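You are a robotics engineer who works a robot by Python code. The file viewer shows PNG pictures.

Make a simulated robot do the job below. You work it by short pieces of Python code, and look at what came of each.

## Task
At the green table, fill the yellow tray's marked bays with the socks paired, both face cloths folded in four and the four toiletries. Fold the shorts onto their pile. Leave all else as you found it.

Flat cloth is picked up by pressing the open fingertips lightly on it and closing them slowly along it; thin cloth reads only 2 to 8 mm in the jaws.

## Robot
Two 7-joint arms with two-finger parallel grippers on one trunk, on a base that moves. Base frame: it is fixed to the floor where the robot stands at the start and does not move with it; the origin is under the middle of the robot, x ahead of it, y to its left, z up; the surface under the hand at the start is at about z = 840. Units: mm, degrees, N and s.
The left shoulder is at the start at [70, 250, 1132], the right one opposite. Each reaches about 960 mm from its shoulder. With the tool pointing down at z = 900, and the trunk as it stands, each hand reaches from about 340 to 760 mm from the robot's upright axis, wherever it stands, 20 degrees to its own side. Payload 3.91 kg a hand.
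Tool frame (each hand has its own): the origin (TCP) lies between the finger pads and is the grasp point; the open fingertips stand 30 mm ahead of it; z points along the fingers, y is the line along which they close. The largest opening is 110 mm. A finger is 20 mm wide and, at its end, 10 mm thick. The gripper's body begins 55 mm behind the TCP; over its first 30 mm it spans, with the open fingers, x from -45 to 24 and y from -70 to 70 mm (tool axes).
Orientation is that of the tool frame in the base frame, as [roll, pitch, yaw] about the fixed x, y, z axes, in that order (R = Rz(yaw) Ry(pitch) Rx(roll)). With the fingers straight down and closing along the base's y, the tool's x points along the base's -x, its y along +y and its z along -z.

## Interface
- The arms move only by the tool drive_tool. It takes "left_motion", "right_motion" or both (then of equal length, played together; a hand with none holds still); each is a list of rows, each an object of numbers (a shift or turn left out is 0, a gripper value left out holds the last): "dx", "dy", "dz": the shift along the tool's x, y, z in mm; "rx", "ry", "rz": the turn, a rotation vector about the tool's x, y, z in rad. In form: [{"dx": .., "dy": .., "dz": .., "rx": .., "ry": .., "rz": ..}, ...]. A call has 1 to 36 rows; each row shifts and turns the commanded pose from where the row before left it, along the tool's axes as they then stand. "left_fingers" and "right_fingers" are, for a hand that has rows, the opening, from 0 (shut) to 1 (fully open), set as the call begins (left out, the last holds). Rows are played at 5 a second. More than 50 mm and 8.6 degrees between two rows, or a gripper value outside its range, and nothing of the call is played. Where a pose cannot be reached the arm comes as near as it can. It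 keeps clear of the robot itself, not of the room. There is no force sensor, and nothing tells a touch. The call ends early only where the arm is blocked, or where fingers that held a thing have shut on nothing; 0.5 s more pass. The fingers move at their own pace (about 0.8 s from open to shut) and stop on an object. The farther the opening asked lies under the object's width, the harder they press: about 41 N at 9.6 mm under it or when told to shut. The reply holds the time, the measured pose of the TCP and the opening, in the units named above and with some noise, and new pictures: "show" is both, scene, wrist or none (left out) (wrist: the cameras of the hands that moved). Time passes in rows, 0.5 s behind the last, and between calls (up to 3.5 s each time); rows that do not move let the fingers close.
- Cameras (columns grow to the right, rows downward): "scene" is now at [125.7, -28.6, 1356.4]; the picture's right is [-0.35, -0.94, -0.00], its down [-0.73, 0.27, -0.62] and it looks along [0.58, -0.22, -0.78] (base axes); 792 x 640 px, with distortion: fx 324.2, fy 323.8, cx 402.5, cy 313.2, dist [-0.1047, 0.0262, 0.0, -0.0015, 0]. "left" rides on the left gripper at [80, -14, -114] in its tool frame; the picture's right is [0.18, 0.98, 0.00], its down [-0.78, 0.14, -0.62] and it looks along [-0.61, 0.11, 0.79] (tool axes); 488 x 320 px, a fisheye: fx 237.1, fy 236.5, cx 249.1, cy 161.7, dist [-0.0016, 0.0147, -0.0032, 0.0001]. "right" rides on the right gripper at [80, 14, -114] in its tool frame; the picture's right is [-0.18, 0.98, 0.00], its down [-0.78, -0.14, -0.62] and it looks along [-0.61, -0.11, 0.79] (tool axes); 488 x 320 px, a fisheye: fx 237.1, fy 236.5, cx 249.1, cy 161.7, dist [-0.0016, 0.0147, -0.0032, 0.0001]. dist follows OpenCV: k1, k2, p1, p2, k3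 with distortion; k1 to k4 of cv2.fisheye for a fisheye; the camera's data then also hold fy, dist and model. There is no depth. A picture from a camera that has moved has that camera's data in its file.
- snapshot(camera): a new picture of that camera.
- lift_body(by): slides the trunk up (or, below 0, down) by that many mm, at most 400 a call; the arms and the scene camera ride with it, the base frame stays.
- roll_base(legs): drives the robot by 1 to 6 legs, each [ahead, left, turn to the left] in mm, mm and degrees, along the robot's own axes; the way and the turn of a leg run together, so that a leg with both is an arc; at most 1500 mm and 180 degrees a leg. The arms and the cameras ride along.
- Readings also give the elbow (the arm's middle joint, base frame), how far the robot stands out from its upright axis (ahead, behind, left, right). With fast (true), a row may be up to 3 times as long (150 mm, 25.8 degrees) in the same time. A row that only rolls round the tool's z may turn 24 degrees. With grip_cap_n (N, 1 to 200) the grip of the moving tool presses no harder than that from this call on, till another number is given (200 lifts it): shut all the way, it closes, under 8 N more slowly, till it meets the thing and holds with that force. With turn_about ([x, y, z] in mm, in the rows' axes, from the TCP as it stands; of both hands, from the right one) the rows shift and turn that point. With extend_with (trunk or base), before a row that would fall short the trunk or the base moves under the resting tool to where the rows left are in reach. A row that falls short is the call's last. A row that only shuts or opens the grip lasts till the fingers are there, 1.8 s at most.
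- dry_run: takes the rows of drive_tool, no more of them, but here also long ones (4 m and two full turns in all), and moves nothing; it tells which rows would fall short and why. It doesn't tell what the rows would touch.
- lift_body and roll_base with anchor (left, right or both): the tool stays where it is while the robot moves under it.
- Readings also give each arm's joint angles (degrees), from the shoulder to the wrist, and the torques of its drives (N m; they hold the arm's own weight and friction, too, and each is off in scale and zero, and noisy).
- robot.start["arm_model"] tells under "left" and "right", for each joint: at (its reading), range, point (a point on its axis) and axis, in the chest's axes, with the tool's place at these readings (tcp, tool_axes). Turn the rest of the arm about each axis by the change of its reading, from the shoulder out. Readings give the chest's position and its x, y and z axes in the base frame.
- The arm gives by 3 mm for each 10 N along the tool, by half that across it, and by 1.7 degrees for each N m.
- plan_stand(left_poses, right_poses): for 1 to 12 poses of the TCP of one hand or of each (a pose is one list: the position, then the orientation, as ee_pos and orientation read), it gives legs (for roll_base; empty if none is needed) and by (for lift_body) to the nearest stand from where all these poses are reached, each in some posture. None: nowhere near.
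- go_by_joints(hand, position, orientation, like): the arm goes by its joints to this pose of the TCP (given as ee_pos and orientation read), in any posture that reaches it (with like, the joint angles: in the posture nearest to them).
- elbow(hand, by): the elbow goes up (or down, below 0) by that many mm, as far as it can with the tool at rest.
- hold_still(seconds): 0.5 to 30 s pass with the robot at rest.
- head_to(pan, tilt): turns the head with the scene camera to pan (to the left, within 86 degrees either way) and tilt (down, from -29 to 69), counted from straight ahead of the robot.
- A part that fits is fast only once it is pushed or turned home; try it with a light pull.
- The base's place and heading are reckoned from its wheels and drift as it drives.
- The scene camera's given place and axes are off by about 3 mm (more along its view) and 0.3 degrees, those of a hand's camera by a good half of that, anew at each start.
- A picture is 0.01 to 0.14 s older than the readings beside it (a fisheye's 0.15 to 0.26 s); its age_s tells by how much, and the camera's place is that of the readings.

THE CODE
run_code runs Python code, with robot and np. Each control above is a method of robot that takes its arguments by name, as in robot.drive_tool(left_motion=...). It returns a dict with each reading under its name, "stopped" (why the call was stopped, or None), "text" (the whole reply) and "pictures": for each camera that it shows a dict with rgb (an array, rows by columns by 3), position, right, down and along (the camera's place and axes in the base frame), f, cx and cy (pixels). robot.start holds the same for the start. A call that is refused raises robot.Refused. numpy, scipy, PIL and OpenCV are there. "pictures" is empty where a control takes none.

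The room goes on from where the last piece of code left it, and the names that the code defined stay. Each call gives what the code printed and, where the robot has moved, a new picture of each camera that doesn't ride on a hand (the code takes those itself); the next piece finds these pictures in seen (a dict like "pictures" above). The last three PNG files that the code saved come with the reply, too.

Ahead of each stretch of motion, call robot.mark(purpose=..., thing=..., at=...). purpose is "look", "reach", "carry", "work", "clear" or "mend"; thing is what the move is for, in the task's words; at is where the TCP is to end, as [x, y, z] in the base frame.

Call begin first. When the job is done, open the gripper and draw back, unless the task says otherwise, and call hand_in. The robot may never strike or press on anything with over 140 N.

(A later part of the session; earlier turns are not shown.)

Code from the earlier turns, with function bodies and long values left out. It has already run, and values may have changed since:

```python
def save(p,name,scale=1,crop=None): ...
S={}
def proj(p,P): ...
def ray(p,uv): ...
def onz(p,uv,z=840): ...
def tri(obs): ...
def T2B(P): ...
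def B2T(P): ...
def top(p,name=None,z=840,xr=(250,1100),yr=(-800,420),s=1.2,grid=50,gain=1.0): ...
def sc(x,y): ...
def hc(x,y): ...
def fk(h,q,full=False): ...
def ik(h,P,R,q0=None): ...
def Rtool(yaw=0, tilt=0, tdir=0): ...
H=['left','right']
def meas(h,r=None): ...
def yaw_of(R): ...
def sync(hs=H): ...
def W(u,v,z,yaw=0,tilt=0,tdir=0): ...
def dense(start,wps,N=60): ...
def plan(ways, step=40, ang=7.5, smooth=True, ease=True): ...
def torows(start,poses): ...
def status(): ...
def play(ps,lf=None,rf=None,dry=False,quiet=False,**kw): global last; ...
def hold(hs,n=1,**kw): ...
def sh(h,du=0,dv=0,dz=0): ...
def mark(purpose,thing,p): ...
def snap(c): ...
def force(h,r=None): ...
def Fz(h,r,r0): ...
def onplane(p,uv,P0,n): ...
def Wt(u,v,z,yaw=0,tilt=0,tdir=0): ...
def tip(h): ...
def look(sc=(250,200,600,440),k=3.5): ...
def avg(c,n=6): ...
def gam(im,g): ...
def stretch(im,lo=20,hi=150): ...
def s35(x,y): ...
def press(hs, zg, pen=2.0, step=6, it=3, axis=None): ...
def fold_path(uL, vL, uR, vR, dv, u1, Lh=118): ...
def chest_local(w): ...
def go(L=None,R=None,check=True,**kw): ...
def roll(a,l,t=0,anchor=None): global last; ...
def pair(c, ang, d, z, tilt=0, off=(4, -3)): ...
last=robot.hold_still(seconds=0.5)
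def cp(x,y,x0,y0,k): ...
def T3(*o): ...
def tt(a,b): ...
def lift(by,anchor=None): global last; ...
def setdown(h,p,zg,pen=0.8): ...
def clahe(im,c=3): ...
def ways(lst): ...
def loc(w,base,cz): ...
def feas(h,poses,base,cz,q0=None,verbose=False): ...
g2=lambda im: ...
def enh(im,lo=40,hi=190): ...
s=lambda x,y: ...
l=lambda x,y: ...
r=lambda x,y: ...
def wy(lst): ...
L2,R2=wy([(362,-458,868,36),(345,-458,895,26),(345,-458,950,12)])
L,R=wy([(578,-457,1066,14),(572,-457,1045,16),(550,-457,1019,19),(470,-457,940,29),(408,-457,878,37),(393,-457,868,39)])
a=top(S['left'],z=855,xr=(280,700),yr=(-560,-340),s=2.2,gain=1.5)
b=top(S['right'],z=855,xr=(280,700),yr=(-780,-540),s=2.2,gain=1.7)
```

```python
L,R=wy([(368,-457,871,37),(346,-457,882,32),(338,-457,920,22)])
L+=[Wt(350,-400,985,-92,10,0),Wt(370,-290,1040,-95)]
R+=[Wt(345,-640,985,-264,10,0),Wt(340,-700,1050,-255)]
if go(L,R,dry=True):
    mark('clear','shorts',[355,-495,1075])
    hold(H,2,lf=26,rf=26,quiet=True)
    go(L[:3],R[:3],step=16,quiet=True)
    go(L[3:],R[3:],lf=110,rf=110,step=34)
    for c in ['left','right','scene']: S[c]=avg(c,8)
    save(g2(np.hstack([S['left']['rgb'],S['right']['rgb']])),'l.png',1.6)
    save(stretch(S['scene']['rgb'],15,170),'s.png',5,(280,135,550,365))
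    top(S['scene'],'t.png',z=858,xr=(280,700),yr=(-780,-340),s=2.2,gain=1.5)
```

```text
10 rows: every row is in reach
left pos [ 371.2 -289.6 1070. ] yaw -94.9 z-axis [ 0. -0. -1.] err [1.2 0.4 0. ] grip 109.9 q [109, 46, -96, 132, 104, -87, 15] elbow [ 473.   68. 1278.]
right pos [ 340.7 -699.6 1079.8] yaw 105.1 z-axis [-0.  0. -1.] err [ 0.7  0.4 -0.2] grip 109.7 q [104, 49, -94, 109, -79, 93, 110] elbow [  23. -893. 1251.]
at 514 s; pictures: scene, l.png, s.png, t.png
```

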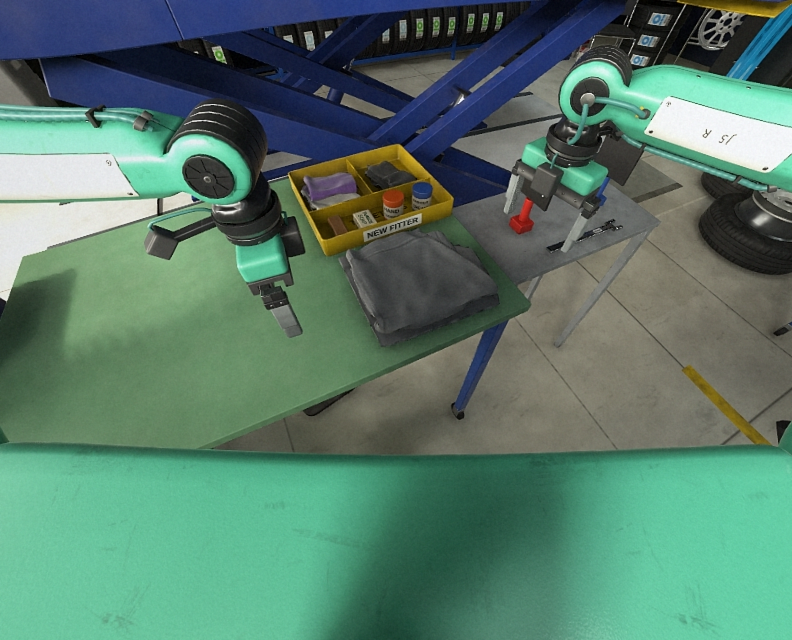

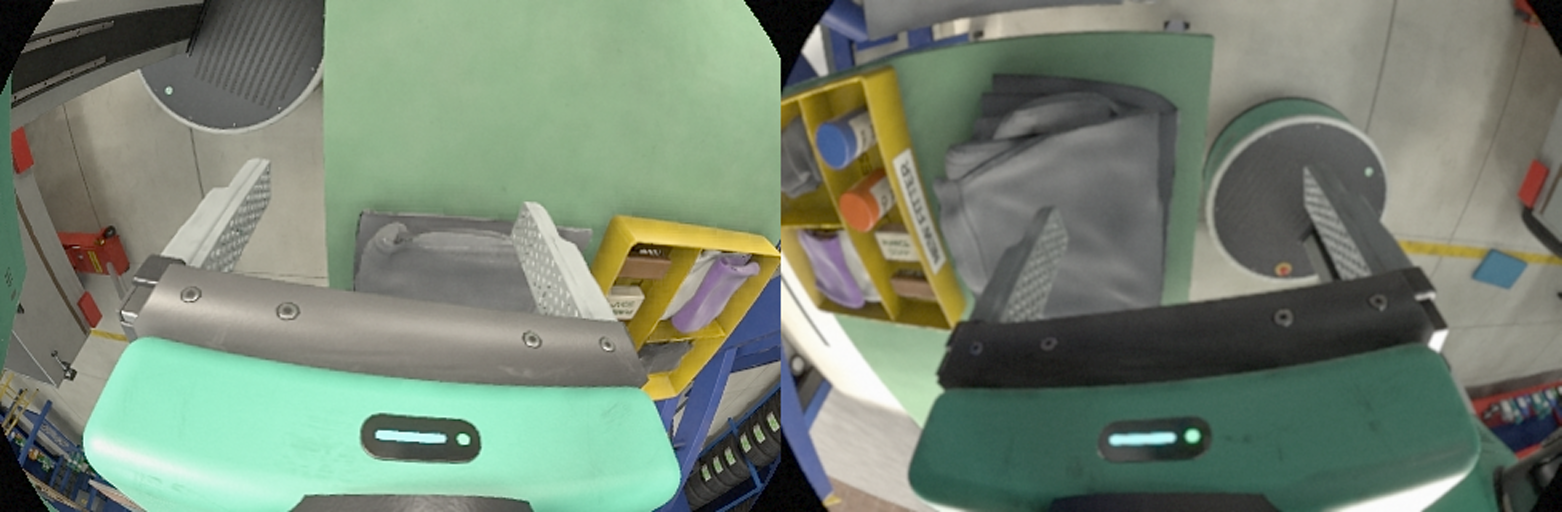

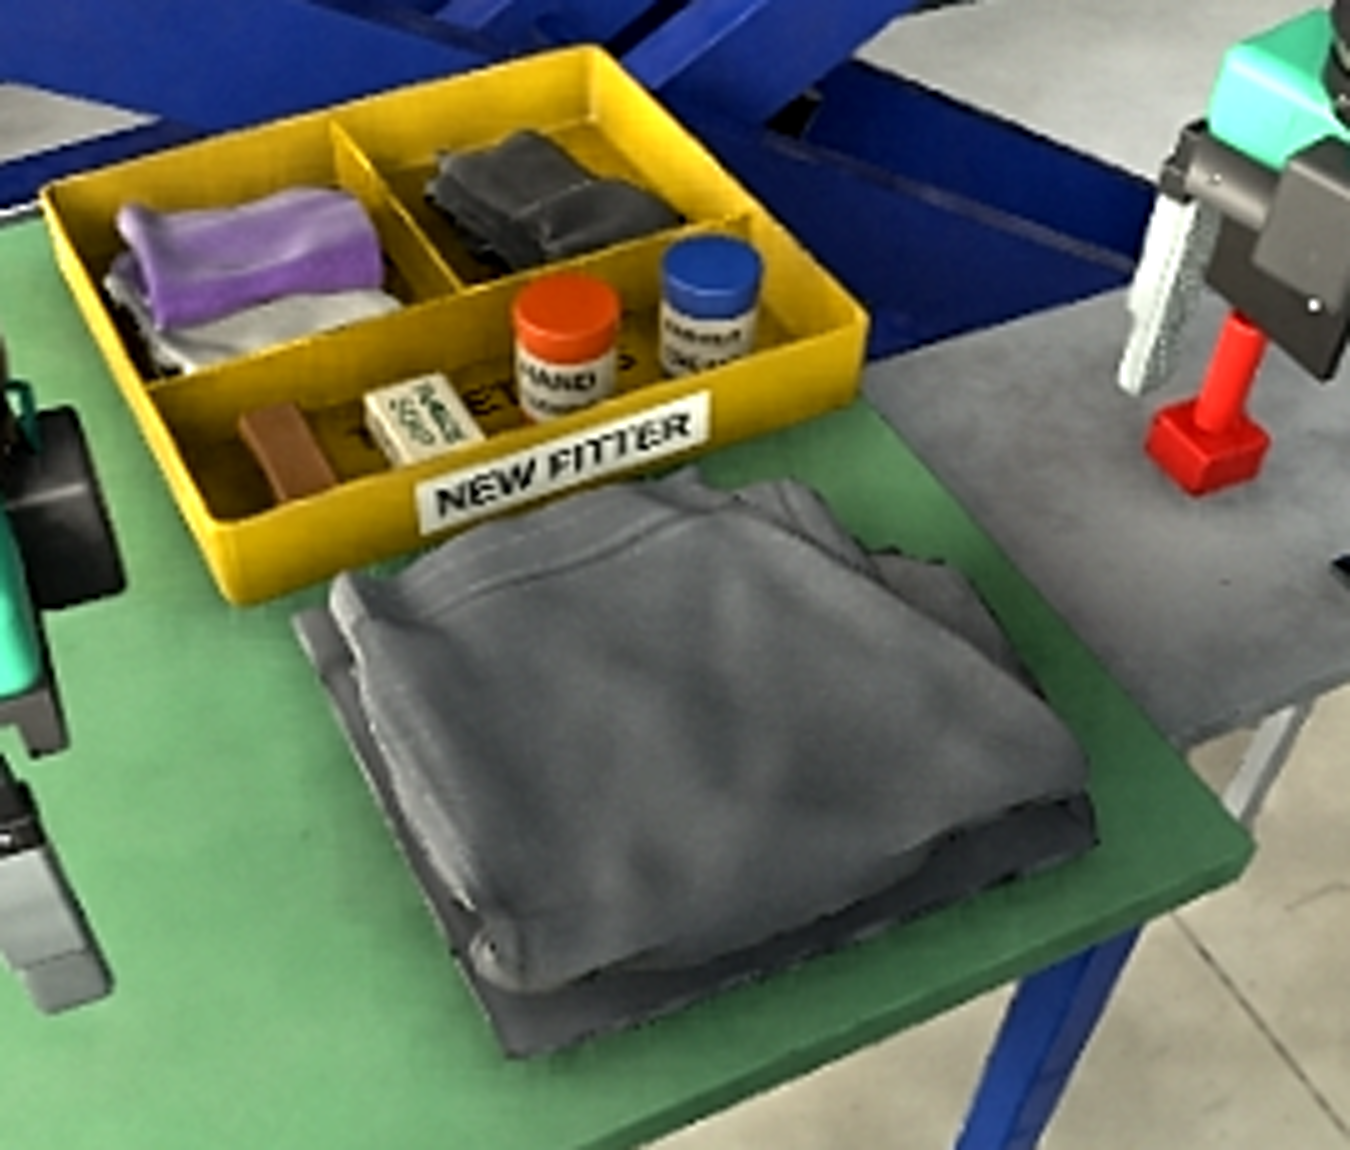

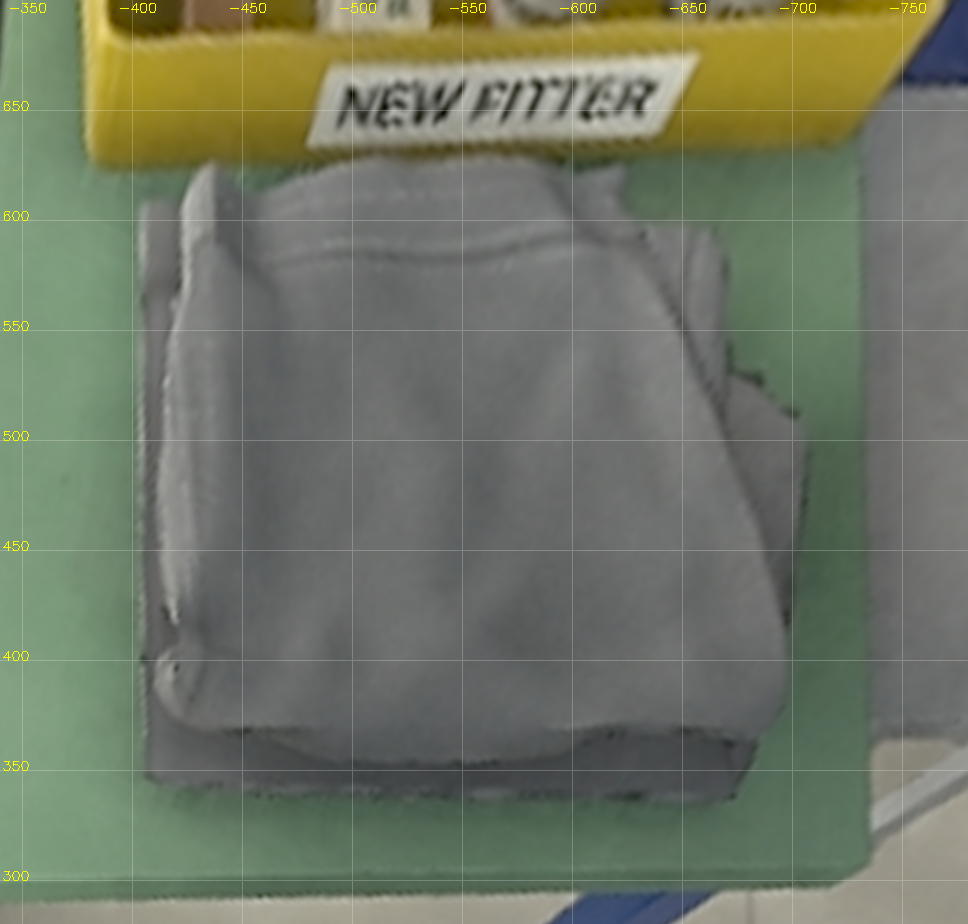

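```python
for c in ['left','right','scene']: S[c]=avg(c,12)
s=lambda x,y:np.array([280+(x+.5)/5-.5,135+(y+.5)/5-.5])
save(stretch(S['right']['rgb'][20:220,0:290],15,190),'l.png',5)
save(stretch(S['left']['rgb'][110:260,200:488],15,200),'t.png',5)
for nm,o in [('outer waist corner',[(S['right'],r(932,183)),(S['scene'],s(697,466))]),
             ('under waist corner',[(S['right'],r(946,147)),(S['scene'],s(795,480))]),
             ('near-right fold',[(S['right'],r(1160,113)),(S['scene'],s(1085,785))]),
             ('near-left fold',[(S['left'],l(392,228)),(S['scene'],s(485,950))])]:
    X,e=tri(o); print(nm,B2T(X).round(),e)
print(last['left_grip_width'],last['right_grip_width'])
```

```text
outer waist corner [ 598. -613.  879.] [array([-1.1,  0.6]), array([0.4, 0.8])]
under waist corner [ 571. -652.  877.] [array([-1.3,  0.7]), array([0.5, 0.8])]
near-right fold [ 359. -683.  865.] [array([-2.1,  1. ]), array([1.3, 0.8])]
near-left fold [ 379. -410.  883.] [array([0.9, 1.6]), array([-0.6,  1.3])]
109.9 109.7
at 514 s; pictures: l.png, t.png
```

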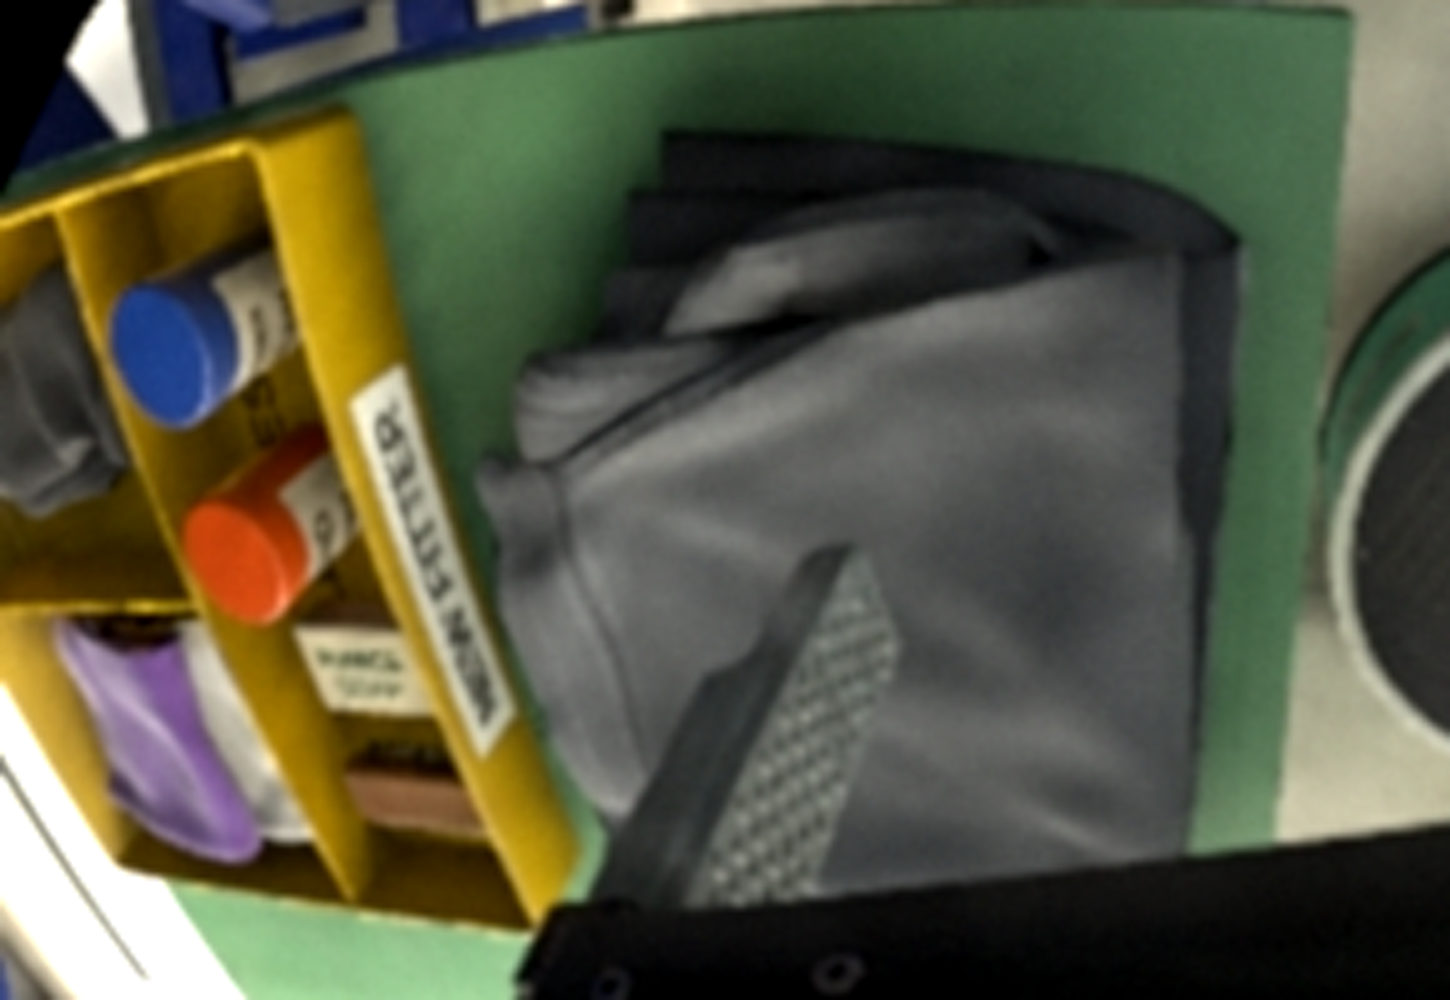

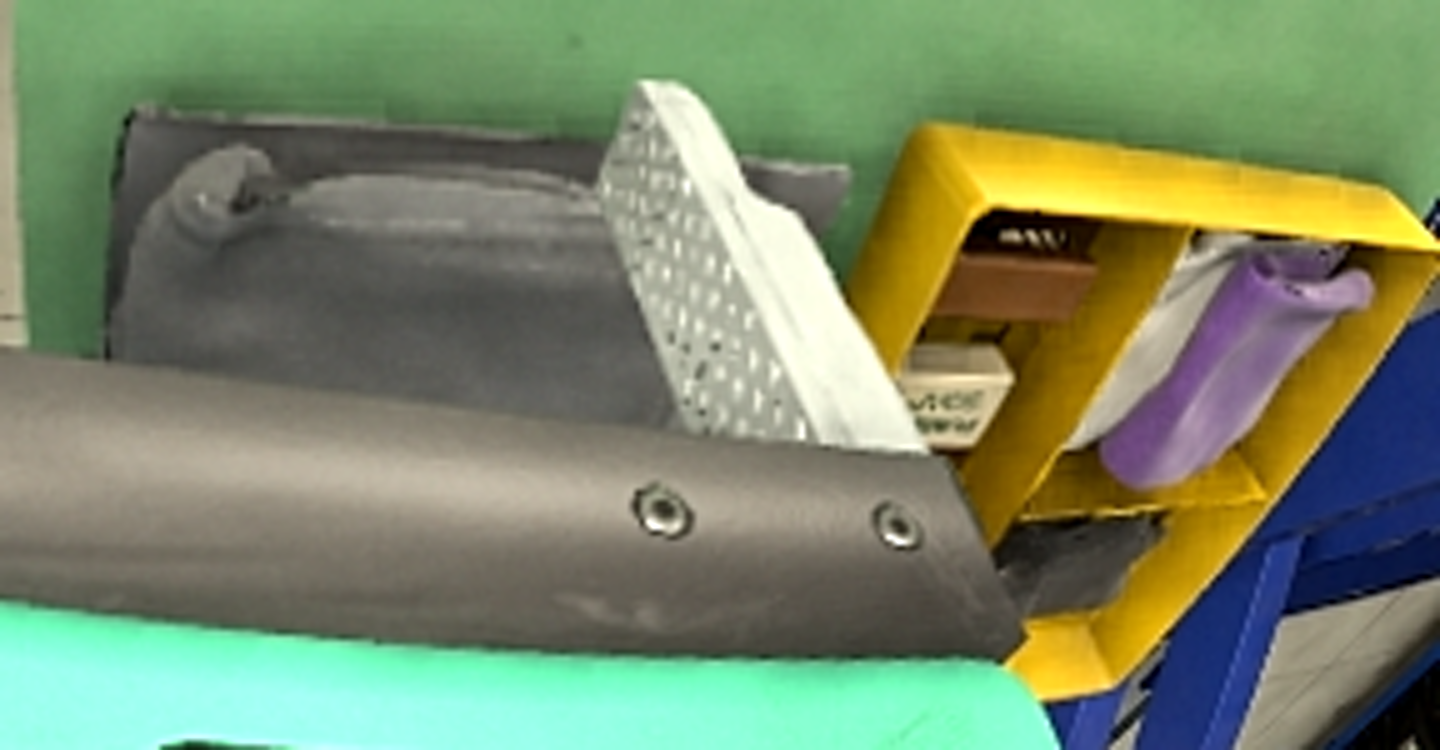

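Request:
hand_in()

```text
Handed in.
```

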